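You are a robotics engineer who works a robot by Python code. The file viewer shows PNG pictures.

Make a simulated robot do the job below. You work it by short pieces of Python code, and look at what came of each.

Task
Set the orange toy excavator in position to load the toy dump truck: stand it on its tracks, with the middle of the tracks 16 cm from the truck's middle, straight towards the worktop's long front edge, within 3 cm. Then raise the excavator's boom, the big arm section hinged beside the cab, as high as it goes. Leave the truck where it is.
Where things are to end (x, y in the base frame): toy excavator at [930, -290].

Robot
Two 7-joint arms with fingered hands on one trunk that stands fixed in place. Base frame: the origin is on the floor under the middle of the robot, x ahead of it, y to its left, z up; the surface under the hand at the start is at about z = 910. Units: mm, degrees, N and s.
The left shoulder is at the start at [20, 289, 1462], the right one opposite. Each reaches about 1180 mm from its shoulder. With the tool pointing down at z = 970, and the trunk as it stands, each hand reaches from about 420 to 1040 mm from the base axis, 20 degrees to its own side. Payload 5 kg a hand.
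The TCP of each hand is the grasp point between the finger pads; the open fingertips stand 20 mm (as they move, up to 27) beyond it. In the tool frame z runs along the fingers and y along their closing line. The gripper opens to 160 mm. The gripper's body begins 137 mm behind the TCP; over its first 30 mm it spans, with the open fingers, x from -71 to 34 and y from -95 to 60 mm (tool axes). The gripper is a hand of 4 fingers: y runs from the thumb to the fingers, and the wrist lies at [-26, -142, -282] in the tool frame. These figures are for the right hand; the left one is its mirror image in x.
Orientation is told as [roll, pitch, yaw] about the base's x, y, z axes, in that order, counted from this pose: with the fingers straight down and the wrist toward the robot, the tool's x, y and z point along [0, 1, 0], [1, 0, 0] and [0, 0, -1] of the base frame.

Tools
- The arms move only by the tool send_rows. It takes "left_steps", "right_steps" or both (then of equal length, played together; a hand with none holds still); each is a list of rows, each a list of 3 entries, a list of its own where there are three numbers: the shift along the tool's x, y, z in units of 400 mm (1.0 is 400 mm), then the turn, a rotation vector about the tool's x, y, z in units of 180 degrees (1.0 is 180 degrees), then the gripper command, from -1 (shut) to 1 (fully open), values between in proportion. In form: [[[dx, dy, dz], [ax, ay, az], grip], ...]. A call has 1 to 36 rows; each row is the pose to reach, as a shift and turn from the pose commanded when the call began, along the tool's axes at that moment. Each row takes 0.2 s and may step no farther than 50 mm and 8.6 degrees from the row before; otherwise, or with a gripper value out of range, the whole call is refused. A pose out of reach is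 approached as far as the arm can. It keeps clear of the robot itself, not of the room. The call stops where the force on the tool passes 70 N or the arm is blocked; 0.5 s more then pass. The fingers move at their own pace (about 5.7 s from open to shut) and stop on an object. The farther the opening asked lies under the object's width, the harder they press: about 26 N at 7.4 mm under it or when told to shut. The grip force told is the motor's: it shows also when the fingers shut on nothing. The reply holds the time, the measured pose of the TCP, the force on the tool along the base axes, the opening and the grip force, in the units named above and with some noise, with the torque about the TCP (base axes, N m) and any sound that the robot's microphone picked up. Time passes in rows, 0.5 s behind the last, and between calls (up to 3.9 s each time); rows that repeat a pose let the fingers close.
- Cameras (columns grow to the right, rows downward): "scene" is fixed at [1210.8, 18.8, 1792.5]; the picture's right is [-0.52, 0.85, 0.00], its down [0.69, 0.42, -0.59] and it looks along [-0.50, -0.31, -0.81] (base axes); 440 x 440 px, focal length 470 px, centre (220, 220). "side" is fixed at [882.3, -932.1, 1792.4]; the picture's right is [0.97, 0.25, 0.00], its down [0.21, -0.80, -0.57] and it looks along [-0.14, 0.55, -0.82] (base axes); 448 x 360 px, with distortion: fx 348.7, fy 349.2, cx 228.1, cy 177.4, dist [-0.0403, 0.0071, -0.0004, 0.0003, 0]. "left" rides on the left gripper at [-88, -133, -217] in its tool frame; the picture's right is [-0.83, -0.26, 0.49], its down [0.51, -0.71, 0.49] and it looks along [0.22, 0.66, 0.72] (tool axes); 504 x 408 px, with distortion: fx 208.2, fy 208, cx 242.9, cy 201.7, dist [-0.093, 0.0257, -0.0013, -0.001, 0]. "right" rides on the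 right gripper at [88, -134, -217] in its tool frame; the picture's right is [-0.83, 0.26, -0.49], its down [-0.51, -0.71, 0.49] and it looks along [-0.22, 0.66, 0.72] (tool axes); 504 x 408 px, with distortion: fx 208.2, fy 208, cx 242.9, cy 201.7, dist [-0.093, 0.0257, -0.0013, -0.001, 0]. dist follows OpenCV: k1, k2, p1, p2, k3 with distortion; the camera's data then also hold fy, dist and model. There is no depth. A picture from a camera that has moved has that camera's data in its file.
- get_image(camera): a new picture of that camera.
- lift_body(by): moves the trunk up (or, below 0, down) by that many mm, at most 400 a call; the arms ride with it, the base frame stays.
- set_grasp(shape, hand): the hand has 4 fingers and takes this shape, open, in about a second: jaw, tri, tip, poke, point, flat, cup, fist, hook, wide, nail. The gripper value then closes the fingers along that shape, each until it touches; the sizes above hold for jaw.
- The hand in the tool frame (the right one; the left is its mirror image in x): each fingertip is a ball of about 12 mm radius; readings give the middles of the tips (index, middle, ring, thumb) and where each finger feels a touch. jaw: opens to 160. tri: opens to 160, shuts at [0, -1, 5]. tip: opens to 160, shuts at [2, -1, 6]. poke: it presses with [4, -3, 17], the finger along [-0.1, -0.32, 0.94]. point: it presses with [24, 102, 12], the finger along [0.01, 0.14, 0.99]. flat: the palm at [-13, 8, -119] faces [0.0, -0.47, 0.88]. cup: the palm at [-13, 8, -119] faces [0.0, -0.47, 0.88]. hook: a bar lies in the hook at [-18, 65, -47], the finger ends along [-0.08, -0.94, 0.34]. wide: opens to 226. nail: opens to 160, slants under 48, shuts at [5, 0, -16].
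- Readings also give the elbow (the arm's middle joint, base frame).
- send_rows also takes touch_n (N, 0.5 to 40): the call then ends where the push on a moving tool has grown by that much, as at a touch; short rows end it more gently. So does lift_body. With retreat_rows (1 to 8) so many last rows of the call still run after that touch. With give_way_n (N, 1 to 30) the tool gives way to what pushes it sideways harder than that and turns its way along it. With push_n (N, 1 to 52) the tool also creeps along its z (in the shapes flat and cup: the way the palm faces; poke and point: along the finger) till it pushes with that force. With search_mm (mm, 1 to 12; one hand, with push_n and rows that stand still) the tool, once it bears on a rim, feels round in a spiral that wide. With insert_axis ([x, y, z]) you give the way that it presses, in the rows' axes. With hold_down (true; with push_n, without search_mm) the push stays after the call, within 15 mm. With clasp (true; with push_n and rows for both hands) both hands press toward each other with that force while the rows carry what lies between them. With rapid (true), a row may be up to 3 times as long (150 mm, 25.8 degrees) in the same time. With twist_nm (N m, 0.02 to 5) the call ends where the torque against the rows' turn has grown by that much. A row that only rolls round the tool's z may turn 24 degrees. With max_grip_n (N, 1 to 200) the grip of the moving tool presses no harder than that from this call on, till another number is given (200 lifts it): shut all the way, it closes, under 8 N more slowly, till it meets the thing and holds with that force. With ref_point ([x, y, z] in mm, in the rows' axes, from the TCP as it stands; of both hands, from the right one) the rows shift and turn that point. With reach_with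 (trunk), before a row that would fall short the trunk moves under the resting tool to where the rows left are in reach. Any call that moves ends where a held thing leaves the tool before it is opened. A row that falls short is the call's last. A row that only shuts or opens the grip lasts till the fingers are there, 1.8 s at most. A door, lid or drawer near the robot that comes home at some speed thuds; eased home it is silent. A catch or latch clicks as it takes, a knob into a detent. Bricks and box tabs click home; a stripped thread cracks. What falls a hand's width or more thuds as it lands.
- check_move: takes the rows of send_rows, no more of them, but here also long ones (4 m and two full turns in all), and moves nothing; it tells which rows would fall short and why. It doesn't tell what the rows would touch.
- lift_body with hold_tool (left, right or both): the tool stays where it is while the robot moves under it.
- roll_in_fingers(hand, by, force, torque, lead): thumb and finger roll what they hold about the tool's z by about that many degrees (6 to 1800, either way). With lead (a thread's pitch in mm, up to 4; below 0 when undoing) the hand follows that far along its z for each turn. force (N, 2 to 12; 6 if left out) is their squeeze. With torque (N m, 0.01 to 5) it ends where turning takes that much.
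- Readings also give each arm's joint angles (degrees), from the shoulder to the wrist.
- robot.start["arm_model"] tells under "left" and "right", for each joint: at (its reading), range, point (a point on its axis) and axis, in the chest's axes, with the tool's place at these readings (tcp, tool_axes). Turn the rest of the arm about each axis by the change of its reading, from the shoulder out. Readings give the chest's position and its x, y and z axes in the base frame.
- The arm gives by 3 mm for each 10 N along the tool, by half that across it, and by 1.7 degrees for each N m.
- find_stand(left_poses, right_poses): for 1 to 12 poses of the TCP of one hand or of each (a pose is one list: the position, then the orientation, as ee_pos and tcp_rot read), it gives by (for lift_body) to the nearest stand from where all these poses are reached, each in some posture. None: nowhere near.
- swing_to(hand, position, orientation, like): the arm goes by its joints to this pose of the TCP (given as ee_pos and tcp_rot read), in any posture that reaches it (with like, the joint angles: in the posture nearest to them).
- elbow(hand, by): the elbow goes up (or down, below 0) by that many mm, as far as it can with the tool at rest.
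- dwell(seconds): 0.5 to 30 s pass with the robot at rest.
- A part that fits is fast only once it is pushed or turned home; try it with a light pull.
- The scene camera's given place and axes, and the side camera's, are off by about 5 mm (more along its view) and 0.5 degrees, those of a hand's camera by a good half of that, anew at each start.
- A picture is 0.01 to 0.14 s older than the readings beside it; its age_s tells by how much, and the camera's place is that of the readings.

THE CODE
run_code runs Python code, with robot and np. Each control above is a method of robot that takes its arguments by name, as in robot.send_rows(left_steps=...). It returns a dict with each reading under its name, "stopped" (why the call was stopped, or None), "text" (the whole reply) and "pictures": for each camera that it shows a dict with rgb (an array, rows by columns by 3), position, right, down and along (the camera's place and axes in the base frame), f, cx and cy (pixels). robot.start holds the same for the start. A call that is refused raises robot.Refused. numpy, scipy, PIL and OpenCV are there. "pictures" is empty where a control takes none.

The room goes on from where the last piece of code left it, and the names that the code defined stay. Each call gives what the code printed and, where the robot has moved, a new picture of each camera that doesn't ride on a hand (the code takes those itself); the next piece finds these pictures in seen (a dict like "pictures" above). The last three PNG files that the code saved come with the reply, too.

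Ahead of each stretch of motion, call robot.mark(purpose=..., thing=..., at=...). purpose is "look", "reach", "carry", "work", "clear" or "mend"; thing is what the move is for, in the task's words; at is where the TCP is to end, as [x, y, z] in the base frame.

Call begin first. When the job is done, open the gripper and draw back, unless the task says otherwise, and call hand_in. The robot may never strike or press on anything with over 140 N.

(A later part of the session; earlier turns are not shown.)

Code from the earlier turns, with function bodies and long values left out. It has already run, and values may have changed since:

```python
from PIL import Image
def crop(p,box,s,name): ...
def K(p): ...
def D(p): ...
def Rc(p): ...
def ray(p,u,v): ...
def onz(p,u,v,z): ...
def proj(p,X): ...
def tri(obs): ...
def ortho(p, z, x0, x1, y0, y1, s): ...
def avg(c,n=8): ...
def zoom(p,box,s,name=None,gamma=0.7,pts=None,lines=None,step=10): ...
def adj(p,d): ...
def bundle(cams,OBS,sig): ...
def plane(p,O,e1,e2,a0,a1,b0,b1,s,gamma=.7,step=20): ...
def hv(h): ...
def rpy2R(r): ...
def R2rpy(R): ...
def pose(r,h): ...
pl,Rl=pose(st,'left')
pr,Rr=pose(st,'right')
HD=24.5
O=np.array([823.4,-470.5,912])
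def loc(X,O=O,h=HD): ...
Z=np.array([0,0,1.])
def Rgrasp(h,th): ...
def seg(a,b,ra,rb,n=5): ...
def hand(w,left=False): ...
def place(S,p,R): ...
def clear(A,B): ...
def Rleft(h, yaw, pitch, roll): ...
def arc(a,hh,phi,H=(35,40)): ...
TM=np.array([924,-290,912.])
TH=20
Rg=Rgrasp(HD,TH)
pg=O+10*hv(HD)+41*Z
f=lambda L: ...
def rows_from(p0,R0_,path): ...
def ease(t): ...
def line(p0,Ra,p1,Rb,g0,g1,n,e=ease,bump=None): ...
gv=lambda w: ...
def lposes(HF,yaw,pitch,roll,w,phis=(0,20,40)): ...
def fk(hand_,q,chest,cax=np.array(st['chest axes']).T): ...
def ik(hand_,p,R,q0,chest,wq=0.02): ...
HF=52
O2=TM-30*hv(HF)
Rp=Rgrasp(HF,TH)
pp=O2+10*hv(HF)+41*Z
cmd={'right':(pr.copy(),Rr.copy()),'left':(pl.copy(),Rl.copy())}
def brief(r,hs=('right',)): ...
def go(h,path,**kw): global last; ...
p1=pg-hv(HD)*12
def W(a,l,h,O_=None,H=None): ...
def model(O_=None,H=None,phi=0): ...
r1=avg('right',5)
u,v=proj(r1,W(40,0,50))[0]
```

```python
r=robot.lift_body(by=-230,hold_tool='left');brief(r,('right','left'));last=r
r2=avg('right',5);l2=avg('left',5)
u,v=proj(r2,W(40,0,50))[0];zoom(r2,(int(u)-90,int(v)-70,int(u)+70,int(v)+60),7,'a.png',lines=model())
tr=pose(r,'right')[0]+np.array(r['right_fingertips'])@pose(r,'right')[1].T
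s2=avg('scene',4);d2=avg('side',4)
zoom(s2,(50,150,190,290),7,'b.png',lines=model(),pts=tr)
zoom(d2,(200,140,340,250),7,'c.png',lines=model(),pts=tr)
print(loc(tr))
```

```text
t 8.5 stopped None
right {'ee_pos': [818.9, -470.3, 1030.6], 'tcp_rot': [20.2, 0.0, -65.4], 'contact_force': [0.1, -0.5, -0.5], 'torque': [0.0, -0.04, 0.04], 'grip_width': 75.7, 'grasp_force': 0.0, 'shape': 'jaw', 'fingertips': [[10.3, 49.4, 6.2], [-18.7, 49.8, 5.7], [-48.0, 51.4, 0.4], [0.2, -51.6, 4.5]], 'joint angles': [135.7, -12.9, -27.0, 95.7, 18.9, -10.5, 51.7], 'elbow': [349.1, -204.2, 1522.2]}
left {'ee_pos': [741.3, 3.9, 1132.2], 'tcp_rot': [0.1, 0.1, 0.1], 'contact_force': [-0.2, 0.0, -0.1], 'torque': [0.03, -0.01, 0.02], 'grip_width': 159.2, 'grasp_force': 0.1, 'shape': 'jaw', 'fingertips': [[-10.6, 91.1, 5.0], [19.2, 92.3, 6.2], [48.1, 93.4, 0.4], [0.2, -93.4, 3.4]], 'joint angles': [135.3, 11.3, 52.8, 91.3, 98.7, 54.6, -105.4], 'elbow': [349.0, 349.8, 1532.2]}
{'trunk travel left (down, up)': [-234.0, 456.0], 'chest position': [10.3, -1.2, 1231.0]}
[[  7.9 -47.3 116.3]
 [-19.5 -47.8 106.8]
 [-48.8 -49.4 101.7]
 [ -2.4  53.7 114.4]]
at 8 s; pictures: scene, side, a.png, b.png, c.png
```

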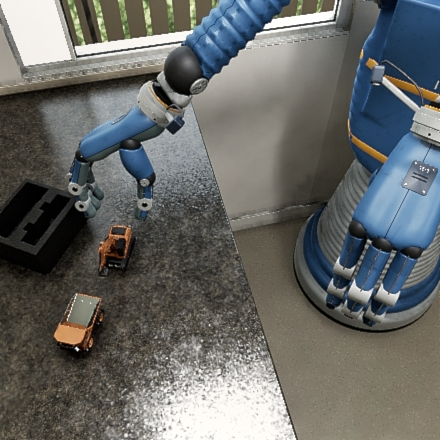

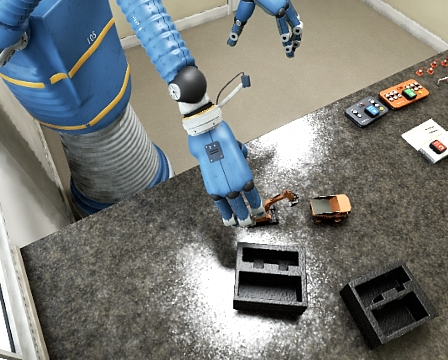

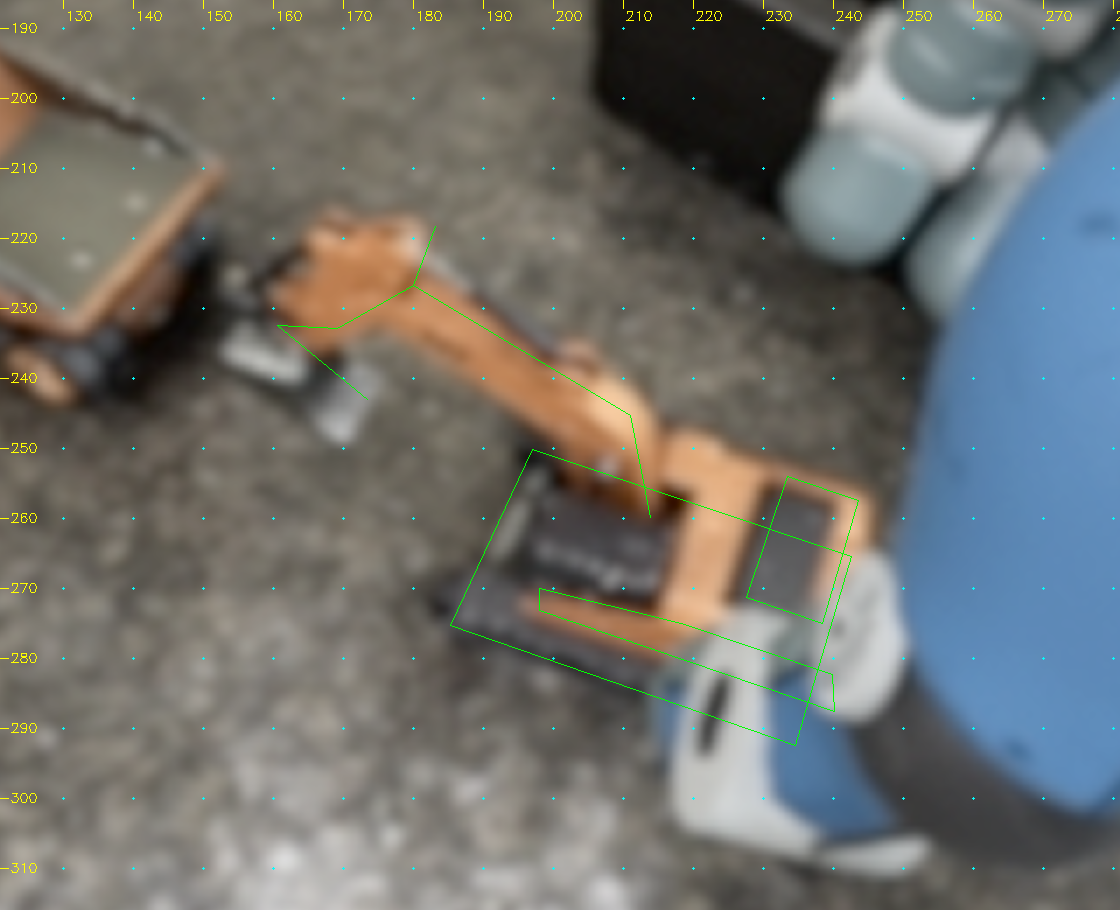

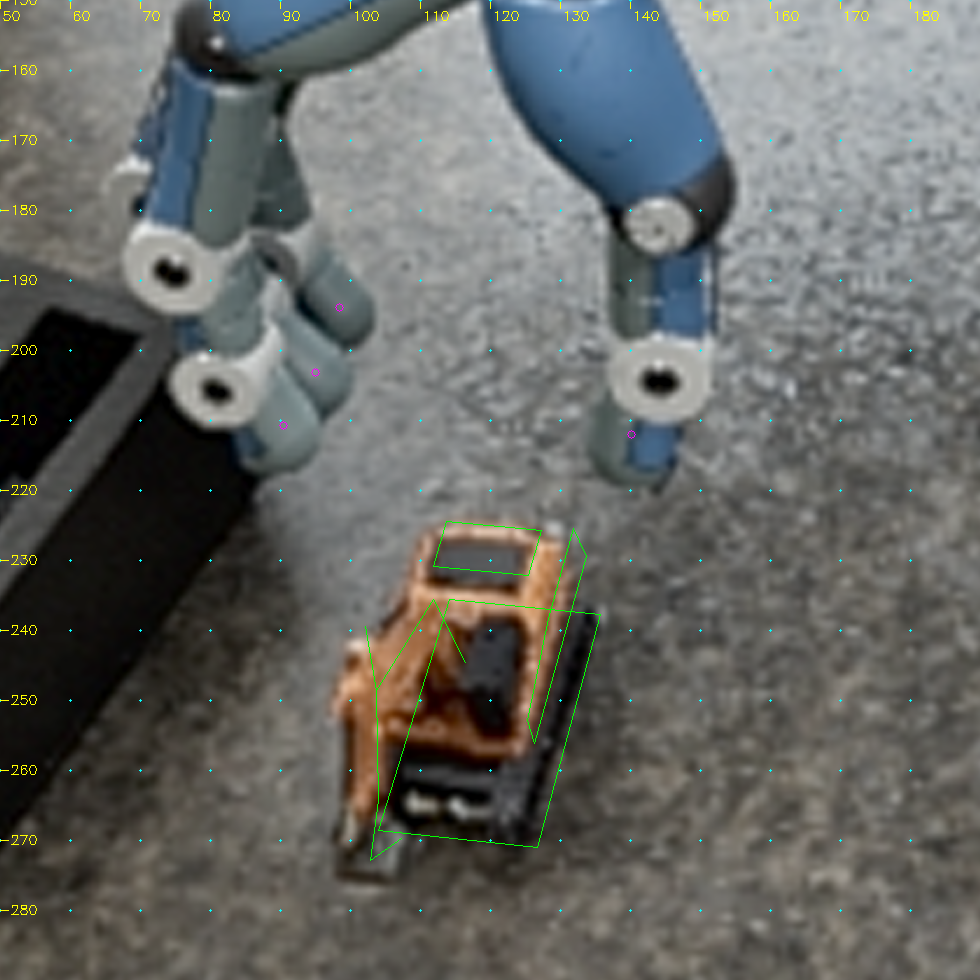

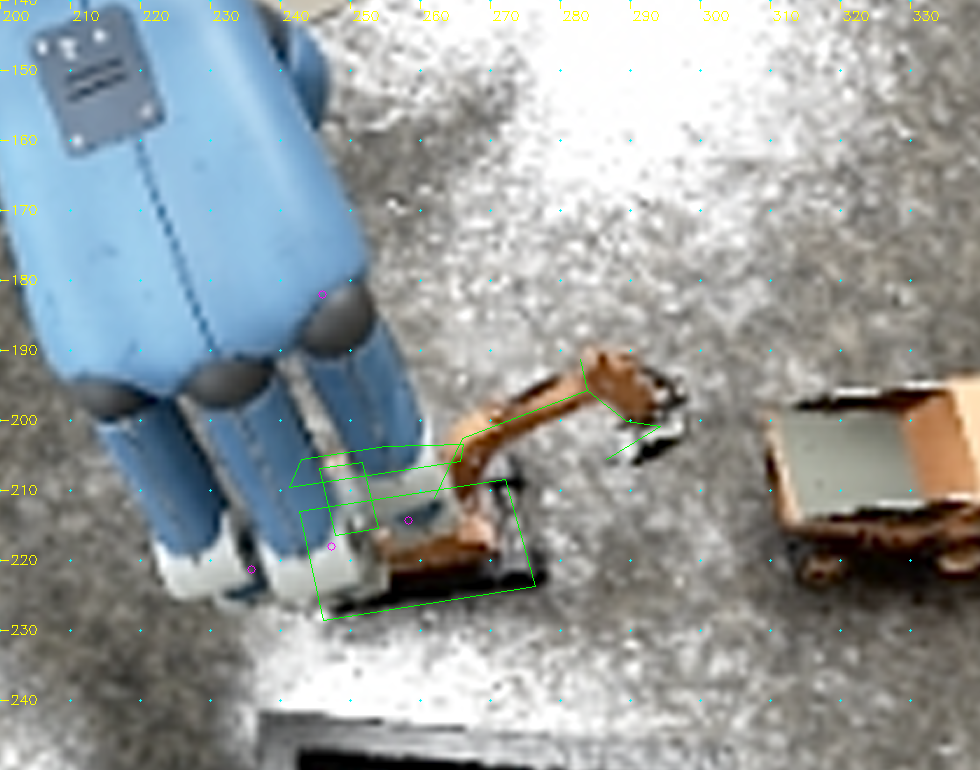

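```python
O=np.array([823.4,-470.5,912])+3*hv(HD)
cmd['right']=(cmd['right'][0]-230*Z,cmd['right'][1])
print(cmd['right'][0],pose(last,'right')[0])
cmd['right']=pose(last,'right')
pg=W(11,0,41.5)
robot.mark(purpose='reach',thing='toy excavator',at=[float(x) for x in pg])
r=go('right',line(*cmd['right'],pg,Rg,0,gv(70),8),touch_n=6)
p_,R_=pose(r,'right');tr=p_+np.array(r['right_fingertips'])@R_.T;print(pg,loc(tr))
r3=avg('right',4);s3=avg('scene',4);l3=avg('left',4)
u,v=proj(r3,W(40,0,50))[0];zoom(r3,(int(u)-90,int(v)-70,int(u)+70,int(v)+60),7,'a.png',lines=model())
zoom(s3,(70,190,170,290),9,'b.png',pts=tr)
zoom(l3,(330,0,504,130),6,'c.png',pts=tr)
```

```text
[ 821.6 -471.3 1028. ] [ 818.9 -470.3 1030.6]
t 12.2 stopped None
right {'ee_pos': [836.3, -464.6, 953.9], 'tcp_rot': [20.1, 0.0, -65.8], 'contact_force': [-1.5, 0.0, -0.9], 'torque': [0.0, -0.02, 0.0], 'grip_width': 70.6, 'grasp_force': 0.0, 'shape': 'jaw', 'fingertips': [[11.2, 47.0, 6.6], [-18.5, 47.4, 6.4], [-47.5, 47.6, 0.6], [-0.3, -49.4, 4.9]], 'joint angles': [127.6, -13.1, -27.0, 92.9, 20.9, -6.4, 53.9], 'elbow': [388.1, -198.8, 1476.3]}
{"right joints allow a turn about the tool's z of": [90.0, -70.0], 'trunk travel left (down, up)': [-234.0, 456.0], 'chest position': [10.6, -1.2, 1231.0]}
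[ 836.1 -464.7  953.5] [[ 26.7 -47.   39.6]
 [ -1.2 -47.3  29.5]
 [-30.5 -47.3  25. ]
 [ 15.8  49.4  37.2]]
at 12 s; pictures: scene, side, a.png, b.png, c.png
```

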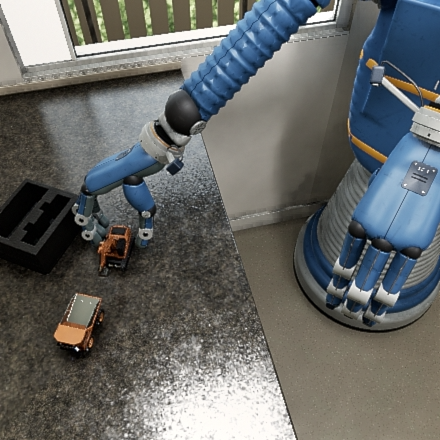

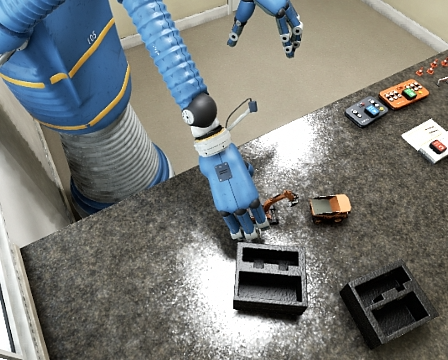

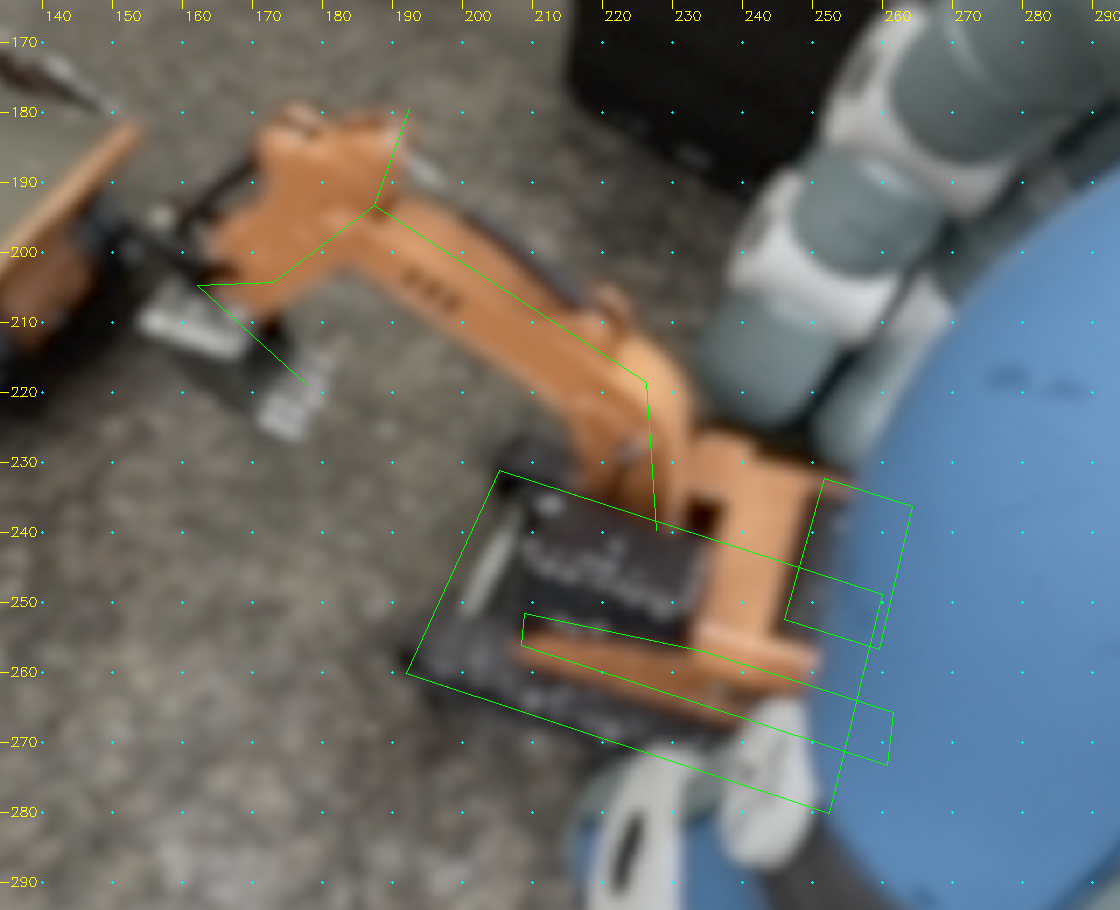

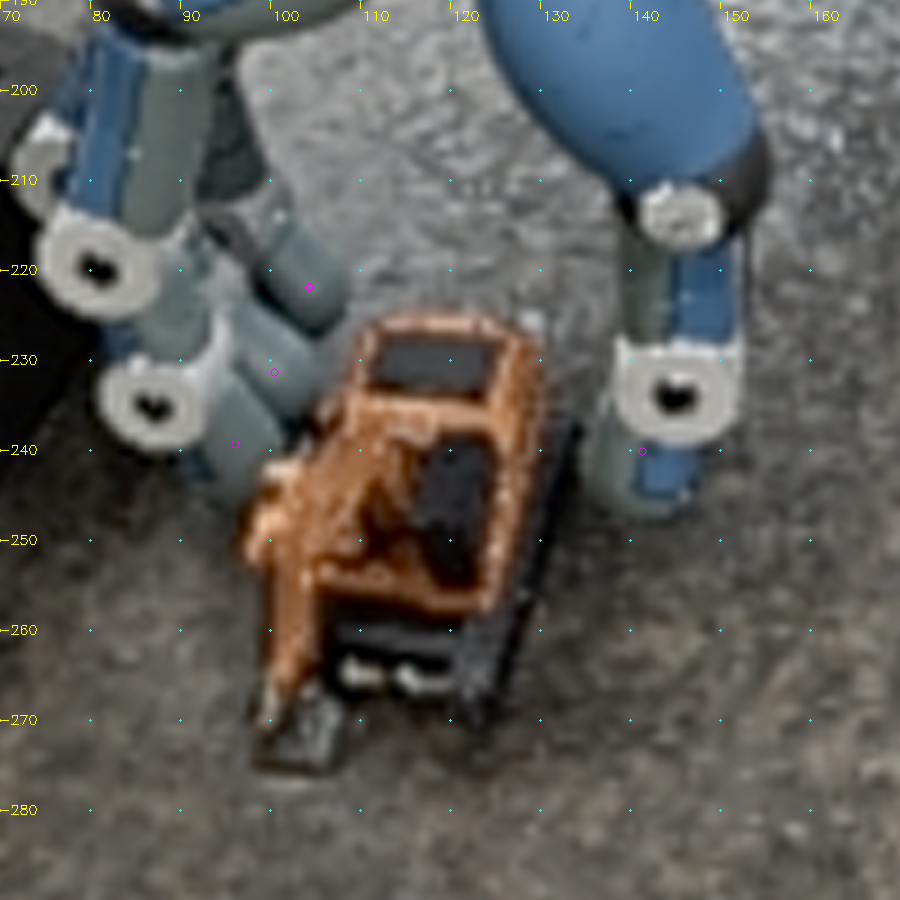

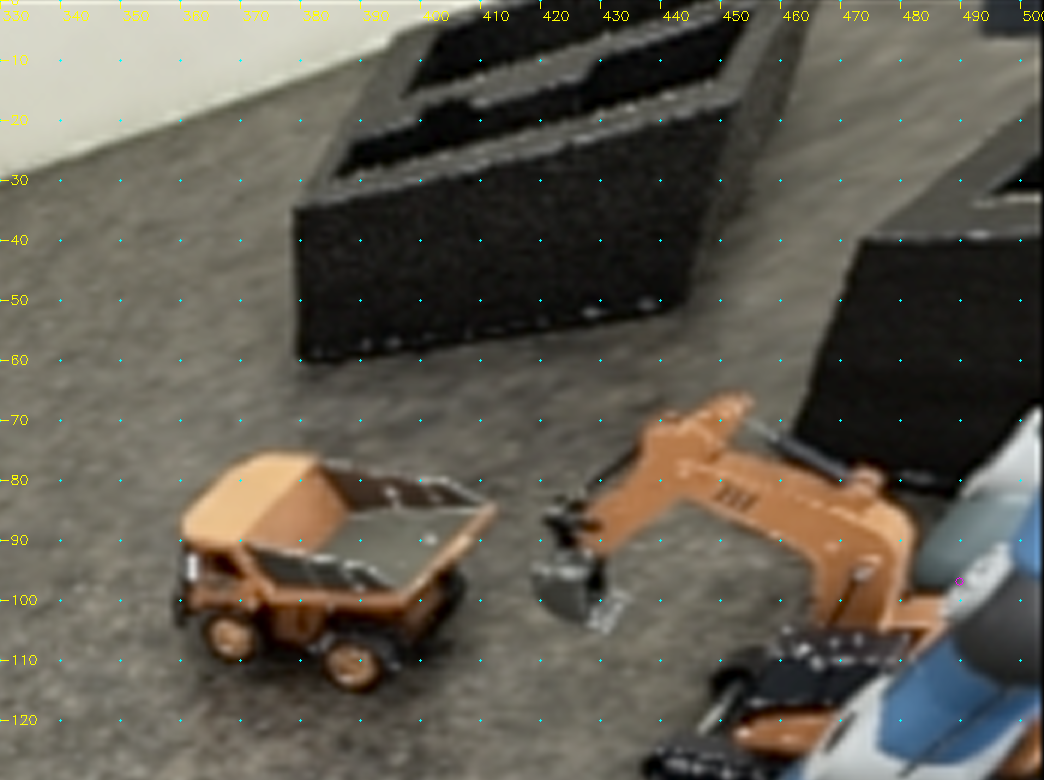

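```python
GR=gv(30)
r=go('right',[(pg,Rg,GR)]*2,max_grip_n=15)
print(r['text'])
r3=avg('right',4);s3=avg('scene',4)
u,v=proj(r3,W(40,0,50))[0];zoom(r3,(int(u)-90,int(v)-70,int(u)+70,int(v)+60),7,'a.png',lines=model())
zoom(s3,(70,190,170,290),9,'b.png')
```

```text
t 13.7 stopped None
right {'ee_pos': [836.7, -465.7, 954.5], 'tcp_rot': [20.1, 0.0, -65.8], 'contact_force': [0.4, 0.2, -0.6], 'mean force': [0.11, -0.18, -0.08], 'torque': [0.05, -0.03, -0.01], 'grip_width': 42.6, 'grasp_force': 14.6, 'shape': 'jaw', 'fingertips': [[10.5, 31.4, 6.8], [-18.1, 32.0, 5.8], [-48.2, 28.0, 1.1], [0.5, -32.1, 4.5]], 'touch': [[10.4, 21.6, 6.8], [-19.4, 21.7, 6.0], None, [-0.6, -21.7, 3.1]], 'joint angles': [127.4, -13.1, -27.1, 92.8, 20.9, -6.4, 53.9], 'elbow': [388.1, -198.8, 1476.3]}
{"right joints allow a turn about the tool's z of": [90.0, -70.0], 'trunk travel left (down, up)': [-234.0, 456.0], 'chest position': [10.6, -1.2, 1231.0]}
t: 13.7
left_ee_pos: [741.6, 4.2, 1131.6]
left_tcp_rot: [0.1, 0.1, 0.1]
left_contact_force: [0.5, 1.0, -0.6]
left_mean force: [0.13, 0.19, -0.2]
left_torque: [-0.01, 0.0, -0.01]
left_grip_width: 159.2
left_grasp_force: 0.1
left_shape: jaw
left_fingertips: [[-10.6, 91.1, 5.0], [19.2, 92.3, 6.2], [48.1, 93.4, 0.4], [0.2, -93.4, 3.4]]
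left_joint angles: [135.3, 11.3, 52.8, 91.4, 98.7, 54.5, -105.3]
left_elbow: [348.5, 349.8, 1530.9]
right_ee_pos: [836.7, -465.7, 954.5]
right_tcp_rot: [20.1, 0.0, -65.8]
right_contact_force: [0.4, 0.2, -0.6]
right_mean force: [0.11, -0.18, -0.08]
right_torque: [0.05, -0.03, -0.01]
right_grip_width: 42.6
right_grasp_force: 14.6
right_shape: jaw
right_fingertips: [[10.5, 31.4, 6.8], [-18.1, 32.0, 5.8], [-48.2, 28.0, 1.1], [0.5, -32.1, 4.5]]
right_touch: [[10.4, 21.6, 6.8], [-19.4, 21.7, 6.0], -, [-0.6, -21.7, 3.1]]
right_joint angles: [127.4, -13.1, -27.1, 92.8, 20.9, -6.4, 53.9]
right_elbow: [388.1, -198.8, 1476.3]
right joints allow a turn about the tool's z of: [90.0, -70.0]
trunk travel left (down, up): [-234.0, 456.0]
chest position: [10.6, -1.2, 1231.0]
chest axes: [[1.0, 0.0, -0.0087], [0.0, 1.0, 0.0012], [0.0087, -0.0012, 1.0]]
at 14 s; pictures: scene, side, a.png, b.png
```

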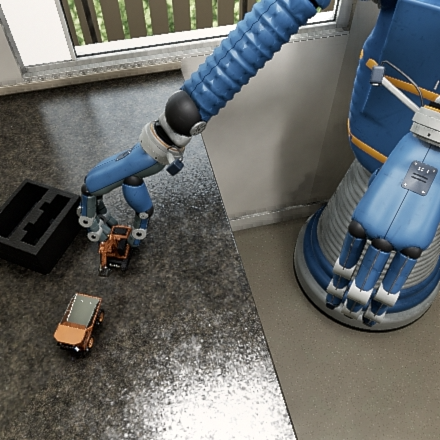

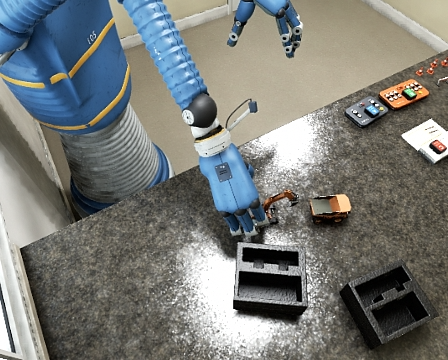

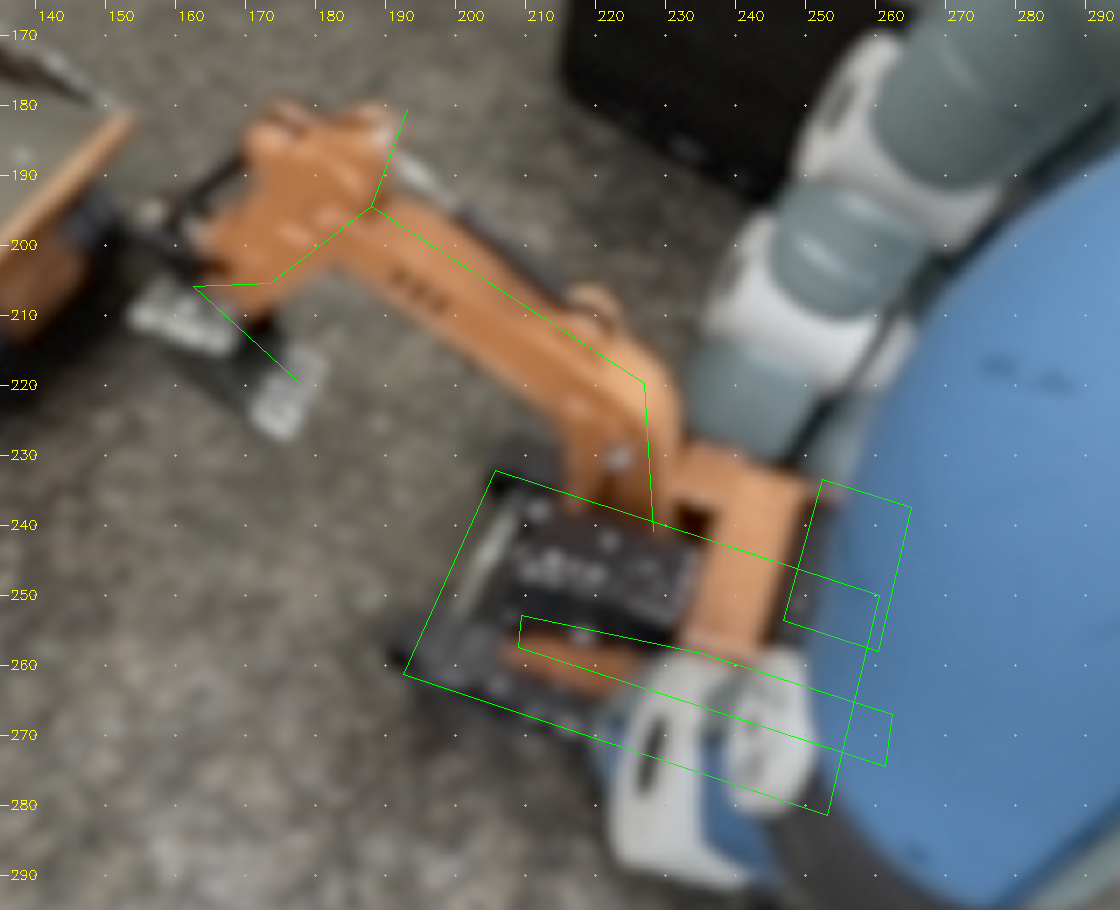

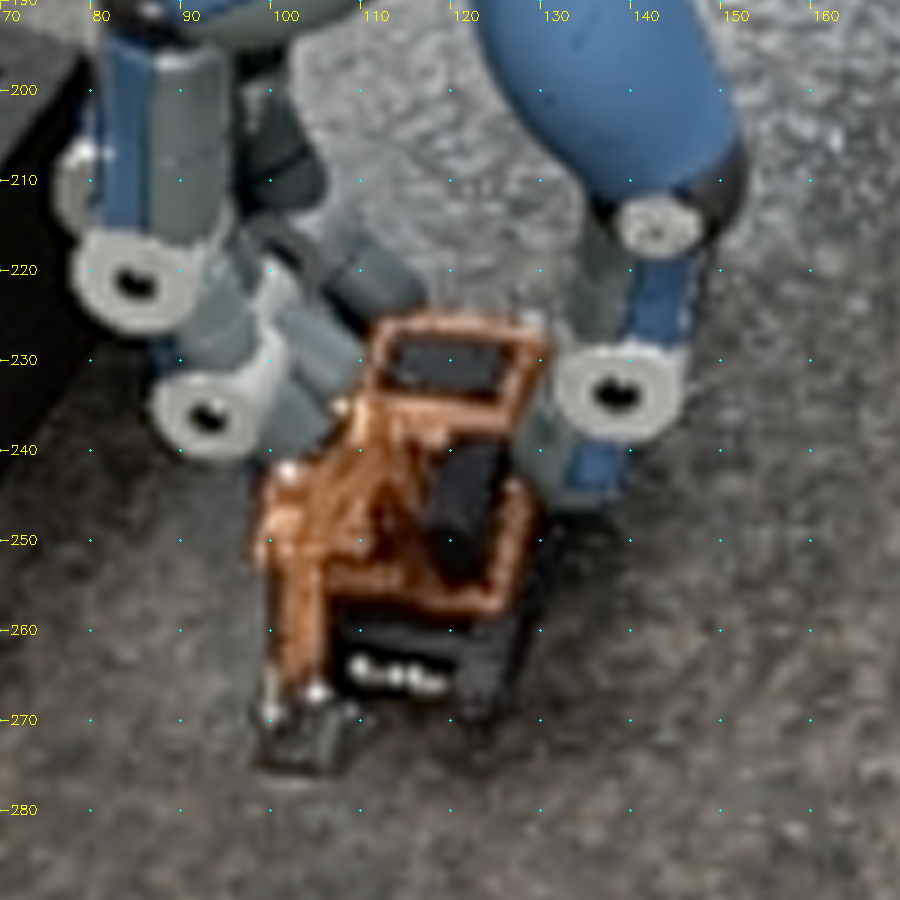

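```python
TM=np.array([925,-290,912.]);HF=51
Rp=Rgrasp(HF,TH);pp=TM-20*hv(HF);pp[2]=pg[2]
n=16;path=[]
B=[pg,pg+60*Z,pp+65*Z,pp+10*Z]
for i in range(1,n+1):
    t=ease(i/n)*.5+.5*i/n if i<n else 1
    p=(1-t)**3*B[0]+3*t*(1-t)**2*B[1]+3*t*t*(1-t)*B[2]+t**3*B[3]
    h=HD+(HF-HD)*ease(min(1,t*1.15));path.append((p,Rgrasp(h,TH),GR))
    bk=p+113*hv(h)+Z*5;print(p,round(h),'bucket in truck frame',loc(bk,np.array([1030,-403,912.]),18))
print(robot.check_move(right_steps=rows_from(*cmd['right'],path))['text'].split('\n')[0])
robot.mark(purpose='carry',thing='toy excavator',at=[float(x) for x in pp])
r=go('right',path)
p_,R_=pose(r,'right');O2=p_-11*hv(HF)-42*Z
r4=avg('right',4);s4=avg('scene',4);l4=avg('left',4)
zoom(r4,(134,165,294,295),7,'a.png',lines=model(O2,HF))
zoom(l4,(330,70,504,230),6,'b.png',lines=model(O2,HF))
```

```text
[ 836.4 -464.1  959.9] 25 bucket in truck frame [-90.7  14.8  52.9]
[ 837.7 -461.5  967.5] 25 bucket in truck frame [-88.9  17.9  60.5]
[ 840.2 -456.2  975.4] 26 bucket in truck frame [-85.2  24.4  68.4]
[ 844.3 -447.7  983.2] 28 bucket in truck frame [-79.2  34.8  76.2]
[ 850.  -435.7  990.2] 31 bucket in truck frame [-71.   49.3  83.2]
[ 857.2 -420.8  995.8] 34 bucket in truck frame [-61.1  67.1  88.8]
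[ 865.4 -403.6  999.7] 37 bucket in truck frame [-49.9  87.4  92.7]
[ 874.3 -385.1 1001.6] 41 bucket in truck frame [-38.3 108.8  94.6]
[ 883.1 -366.7 1001.5] 44 bucket in truck frame [-27.  129.6  94.5]
[ 891.4 -349.5  999.2] 47 bucket in truck frame [-16.4 148.4  92.2]
[ 898.5 -334.5  995.2] 49 bucket in truck frame [ -7.1 164.2  88.2]
[ 904.3 -322.6  989.6] 50 bucket in truck frame [  0.6 176.   82.6]
[ 908.4 -314.   983.1] 51 bucket in truck frame [  6.6 183.7  76.1]
[ 910.9 -308.7  976.1] 51 bucket in truck frame [ 10.6 188.   69.1]
[ 912.1 -306.2  969.3] 51 bucket in truck frame [ 12.6 190.1  62.3]
[ 912.4 -305.5  963.5] 51 bucket in truck frame [ 13.1 190.6  56.5]
every row is in reach
t 17.3 stopped None
right {'ee_pos': [914.4, -305.5, 963.7], 'tcp_rot': [19.9, -0.2, -39.5], 'contact_force': [0.5, 0.3, -1.4], 'torque': [-0.01, 0.0, 0.03], 'grip_width': 41.2, 'grasp_force': 15.3, 'shape': 'jaw', 'fingertips': [[10.9, 30.4, 5.5], [-18.1, 32.0, 5.8], [-47.7, 27.4, -0.8], [0.5, -32.1, 4.5]], 'touch': [[11.4, 21.2, 6.4], [-19.9, 22.2, 6.2], None, [0.2, -20.8, 3.6]], 'joint angles': [127.7, -7.3, -11.6, 81.7, 11.6, -6.5, 38.7], 'elbow': [393.9, -242.4, 1479.4]}
{"right joints allow a turn about the tool's z of": [70.0, -110.0], 'trunk travel left (down, up)': [-234.0, 456.0], 'chest position': [11.4, -1.2, 1231.1]}
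at 17 s; pictures: scene, side, a.png, b.png
```

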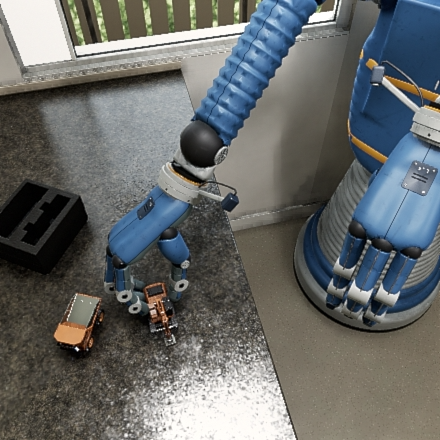

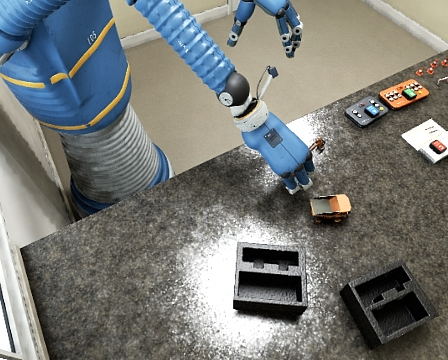

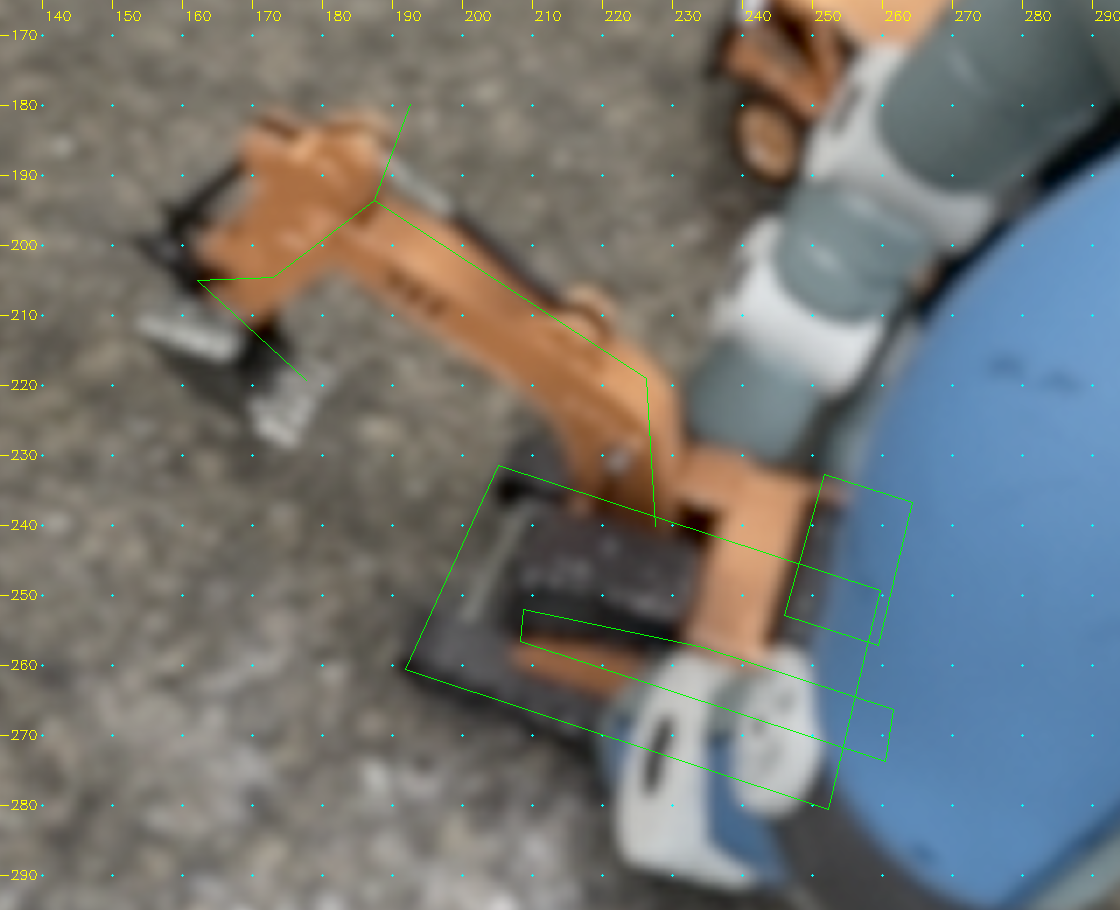

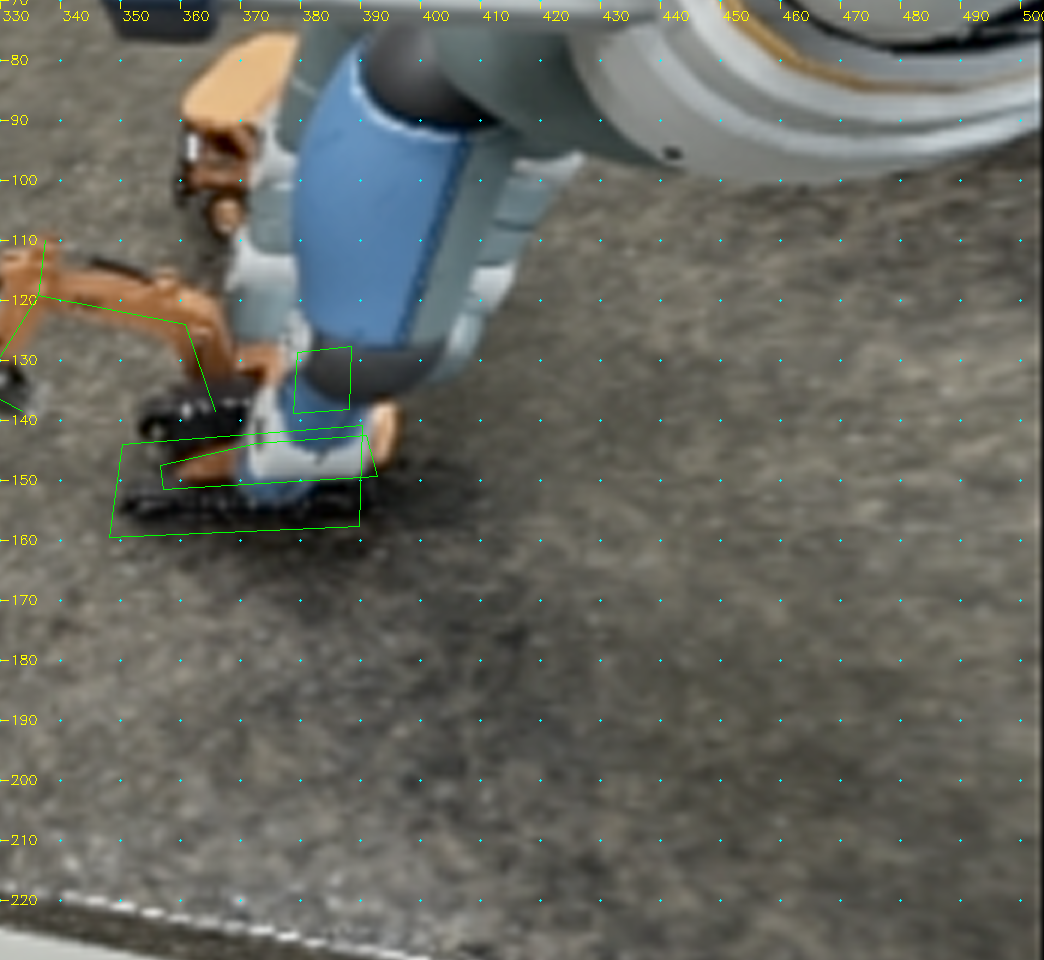

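```python
r=go('right',line(*cmd['right'],pp-2*Z,Rp,0,GR,6,e=lambda t:t),touch_n=3)
p_,R_=pose(r,'right');O2=p_-10*hv(HF);O2[2]=912
r5=avg('right',5);s5=avg('scene',5);l5=avg('left',6);d5=avg('side',5)
Image.fromarray(plane(l5,O2,hv(HF),Z,-40,150,-30,150,5)).save('a.png')
Image.fromarray(plane(r5,O2,hv(HF),Z,-40,150,-30,150,5)).save('b.png')
zoom(s5,(110,260,210,360),9,'c.png',lines=model(O2,HF))
print(O2)
```

```text
t 19.4 stopped stopped in row 6 (right hand): the force on the tool changed by as much as was asked; the commanded pose now lies on the row's line, as far along as the tool got
right {'ee_pos': [913.6, -306.0, 954.9], 'tcp_rot': [20.0, -0.1, -39.4], 'contact_force': [1.1, -0.5, 0.5], 'torque': [0.02, -0.05, 0.02], 'grip_width': 41.2, 'grasp_force': 15.1, 'shape': 'jaw', 'fingertips': [[10.9, 30.4, 5.5], [-18.1, 32.0, 5.8], [-47.7, 27.4, -0.8], [0.5, -32.1, 4.5]], 'touch': [[10.9, 22.6, 5.9], [-19.5, 21.8, 6.0], None, [0.8, -20.8, 4.0]], 'joint angles': [126.9, -7.2, -11.5, 81.9, 11.7, -5.5, 38.7], 'elbow': [401.5, -238.2, 1472.5]}
{"right joints allow a turn about the tool's z of": [70.0, -110.0], 'trunk travel left (down, up)': [-234.0, 456.0], 'chest position': [11.2, -1.2, 1231.2], 'stopped in row 6 (right hand)': "the force on the tool changed by as much as was asked; the commanded pose now lies on the row's line, as far along as the tool got"}
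[ 907.3 -313.8  912. ]
at 19 s; pictures: scene, side, a.png, b.png, c.png
```

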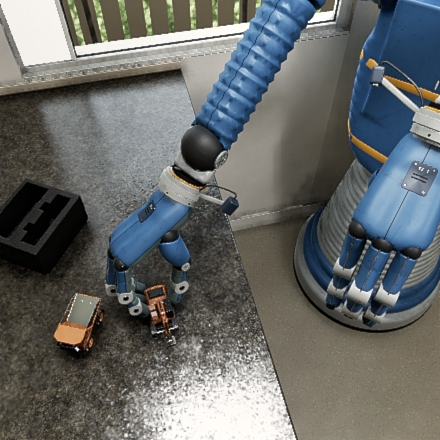

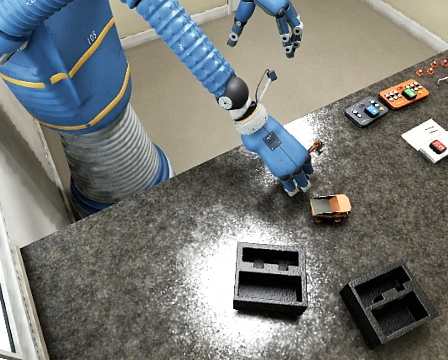

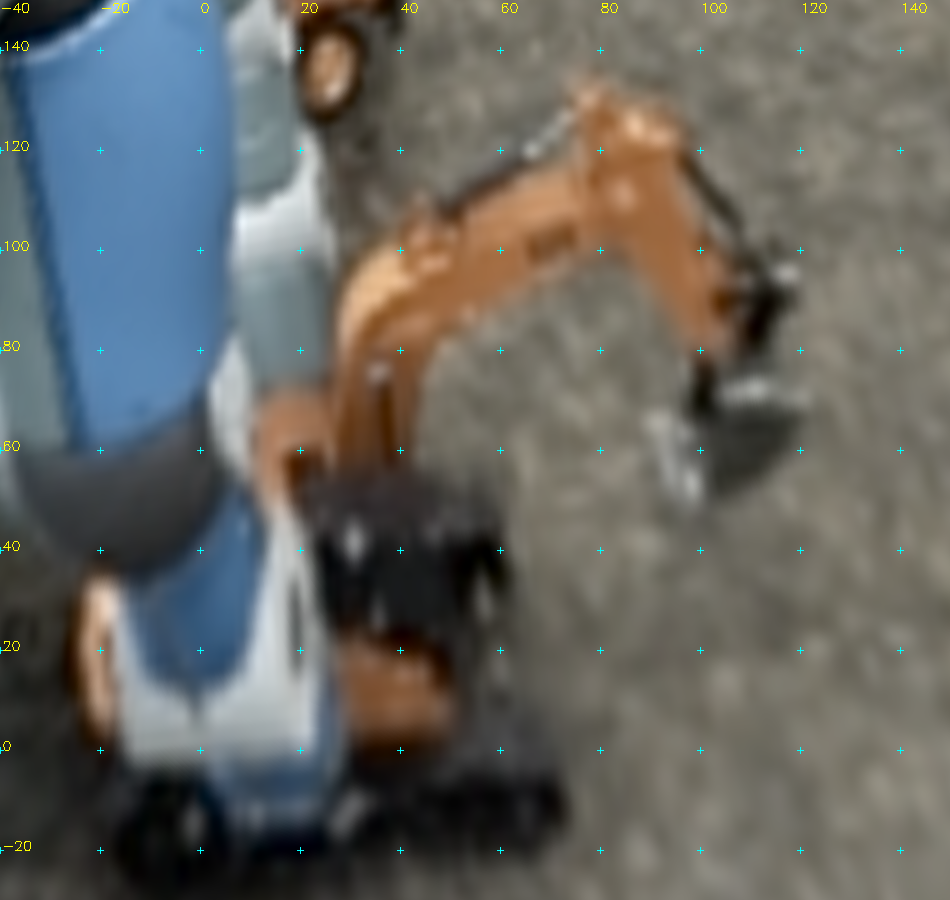

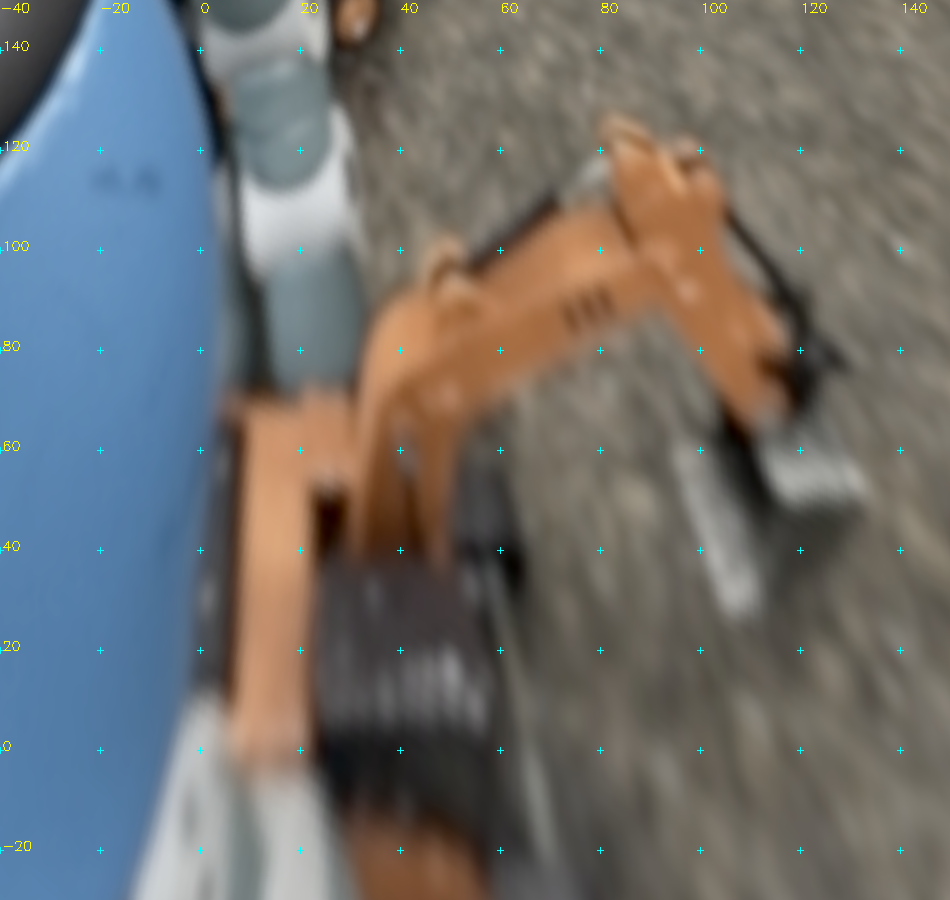

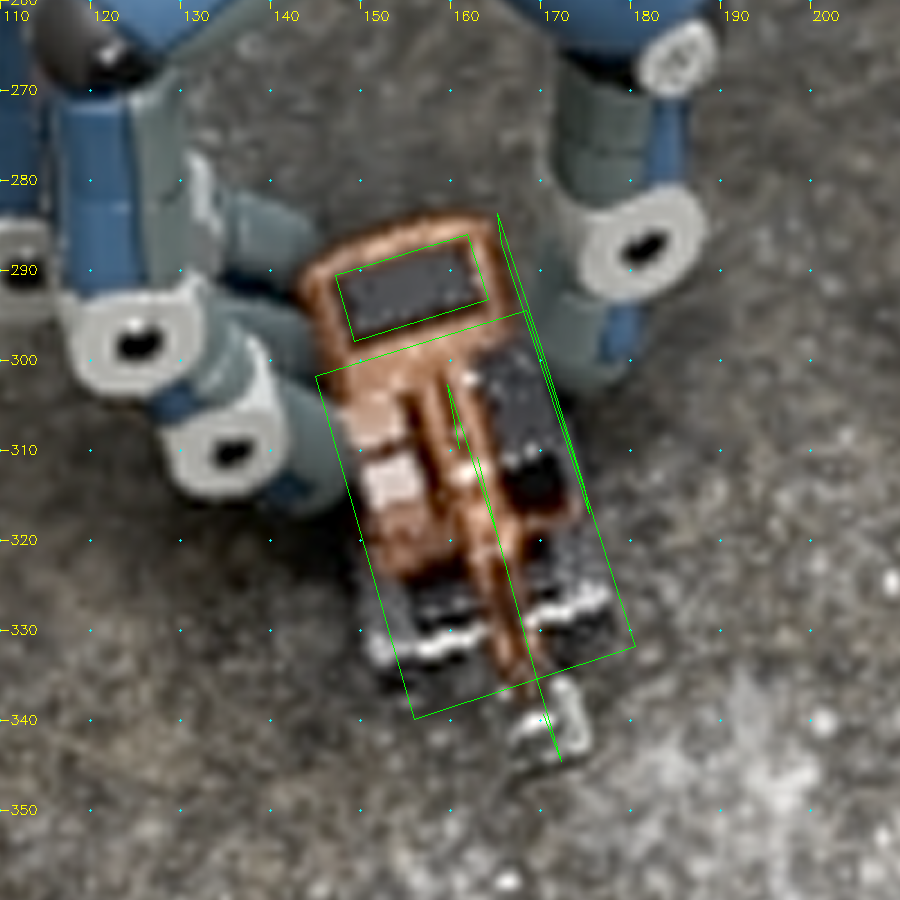

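```python
O2=O2-1.5*hv(HF)
cmd['left']=pose(last,'left');w=100
RH=place(hand(42),*pose(last,'right'))
wrR=pose(last,'right')[0]+pose(last,'right')[1]@[-26,-142,-282]
RH=np.r_[RH,np.array(seg(wrR,last['right_elbow'],55,60,10))]
LH=hand(w,True);thumb=np.array([0,-63.5,4.3])
ch=np.array(last['chest position'])
for args in [(-6,16,62),(0,16,62),(-6,16,72),(-12,16,62)]:
    RL=Rleft(HF,*args);out=[]
    for phi in (0,20,40,50):
        a,hh=arc(73,69,phi);t=W(a,-3,hh,O2,HF);p=t-RL@thumb
        L=place(LH,p,RL);out.append((clear(L[-5:],RH),clear(L[:-10],RH),(L[:,2]-L[:,3]).min()-912))
    print(args,np.array(out).ravel())
RL=Rleft(HF,-5,16,65)
pin=W(73,-3,69,O2,HF)-RL@thumb;ppre=pin-60*RL[:,2]
path=line(*cmd['left'],ppre,RL,1,gv(w),18,bump=hv(HF+90)*25)
q=np.array(last['left_joint angles'])
for p,R,g in path:
    L=place(LH,p,R);q,e=ik('left',p,R,q,ch);J=fk('left',q,ch)[2]
    L2=np.array(seg(J[3],J[5],60,55,8))
    print(p,round(clear(L,RH)),round(clear(L2,RH)),round((L[:,2]-L[:,3]).min()-912),q,round(e))
rows=rows_from(*cmd['left'],path+[(pin,RL,gv(w))])
print(robot.check_move(left_steps=rows)['text'])
```

```text
(-6, 16, 62) [41.4 80.5 35.4 37.6 69.7 46.7 29.3 59.9 53.1 21.2 56.4 54.2]
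(0, 16, 62) [41.4 63.  35.4 37.7 52.9 46.7 24.6 44.7 53.1 16.5 42.3 54.2]
(-6, 16, 72) [41.4 73.3 40.1 37.6 61.5 51.4 30.  51.  57.8 21.9 46.8 58.9]
(-12, 16, 62) [41.3 95.9 35.4 37.6 87.2 46.7 31.8 76.3 53.1 25.2 71.8 54.2]
[ 743.     3.2 1130.5] 104 194 201 [ 133.8   10.4   52.6   89.5   98.6   54.  -105.5] 0
[ 746.6    0.  1127.8] 105 196 198 [ 133.9   10.7   52.2   90.4   96.8   52.2 -102.7] 0
[ 752.3   -5.1 1123.6] 108 199 192 [133.8  11.1  51.4  91.9  93.8  49.6 -98.1] 0
[ 760.2  -12.1 1118. ] 111 203 184 [133.6  11.4  50.4  93.6  89.2  46.4 -91.5] 0
[ 770.2  -21.  1111.3] 114 207 175 [132.8  11.8  49.6  95.4  82.3  43.4 -82.6] 0
[ 782.3  -31.6 1103.8] 118 211 165 [131.   12.4  49.6  96.9  72.8  41.8 -71.8] 0
[ 796.3  -43.9 1095.5] 121 215 154 [127.7  13.4  50.9  98.   61.5  42.3 -60.6] 0
[ 812.   -57.6 1086.9] 125 219 143 [123.2  14.4  53.1  98.3  49.9  44.4 -50.3] 0
[ 829.2  -72.6 1078. ] 126 221 132 [118.   14.9  55.5  97.7  38.9  47.2 -41.2] 0
[ 847.5  -88.4 1069.1] 129 223 121 [112.6  14.7  57.7  96.1  28.9  50.1 -33.3] 0
[ 866.3 -104.6 1060.5] 126 218 111 [107.3  13.7  59.6  93.3  19.9  52.7 -26.3] 0
[ 885.2 -120.8 1052.3] 116 209 102 [102.4  11.9  61.1  89.5  12.   54.8 -20. ] 0
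[ 903.3 -136.3 1044.7] 94 202 94 [ 98.    9.7  62.2  84.8   5.2  56.3 -14.4] 0
[ 919.9 -150.6 1038. ] 77 198 87 [94.1  7.2 63.1 79.6 -0.4 57.3 -9.4] 0
[ 934.3 -162.9 1032.4] 65 196 81 [91.   4.6 63.7 74.4 -4.9 57.7 -5.1] 0
[ 945.6 -172.5 1028.2] 58 196 70 [88.6  2.4 64.  69.8 -8.1 57.8 -1.7] 0
[ 952.9 -178.7 1025.5] 54 196 59 [ 87.    0.8  64.2  66.4 -10.2  57.7   0.5] 0
[ 955.5 -180.9 1024.5] 53 197 55 [ 86.5   0.2  64.3  65.2 -10.9  57.7   1.4] 0
every row is in reach
left fingertips at the last pose, as now bent (base frame): [[1062.0, -177.0, 1056.0], [1067.0, -163.0, 1030.0], [1067.0, -145.0, 1007.0], [930.0, -276.0, 972.0]]
at 19 s; pictures: scene, side
```

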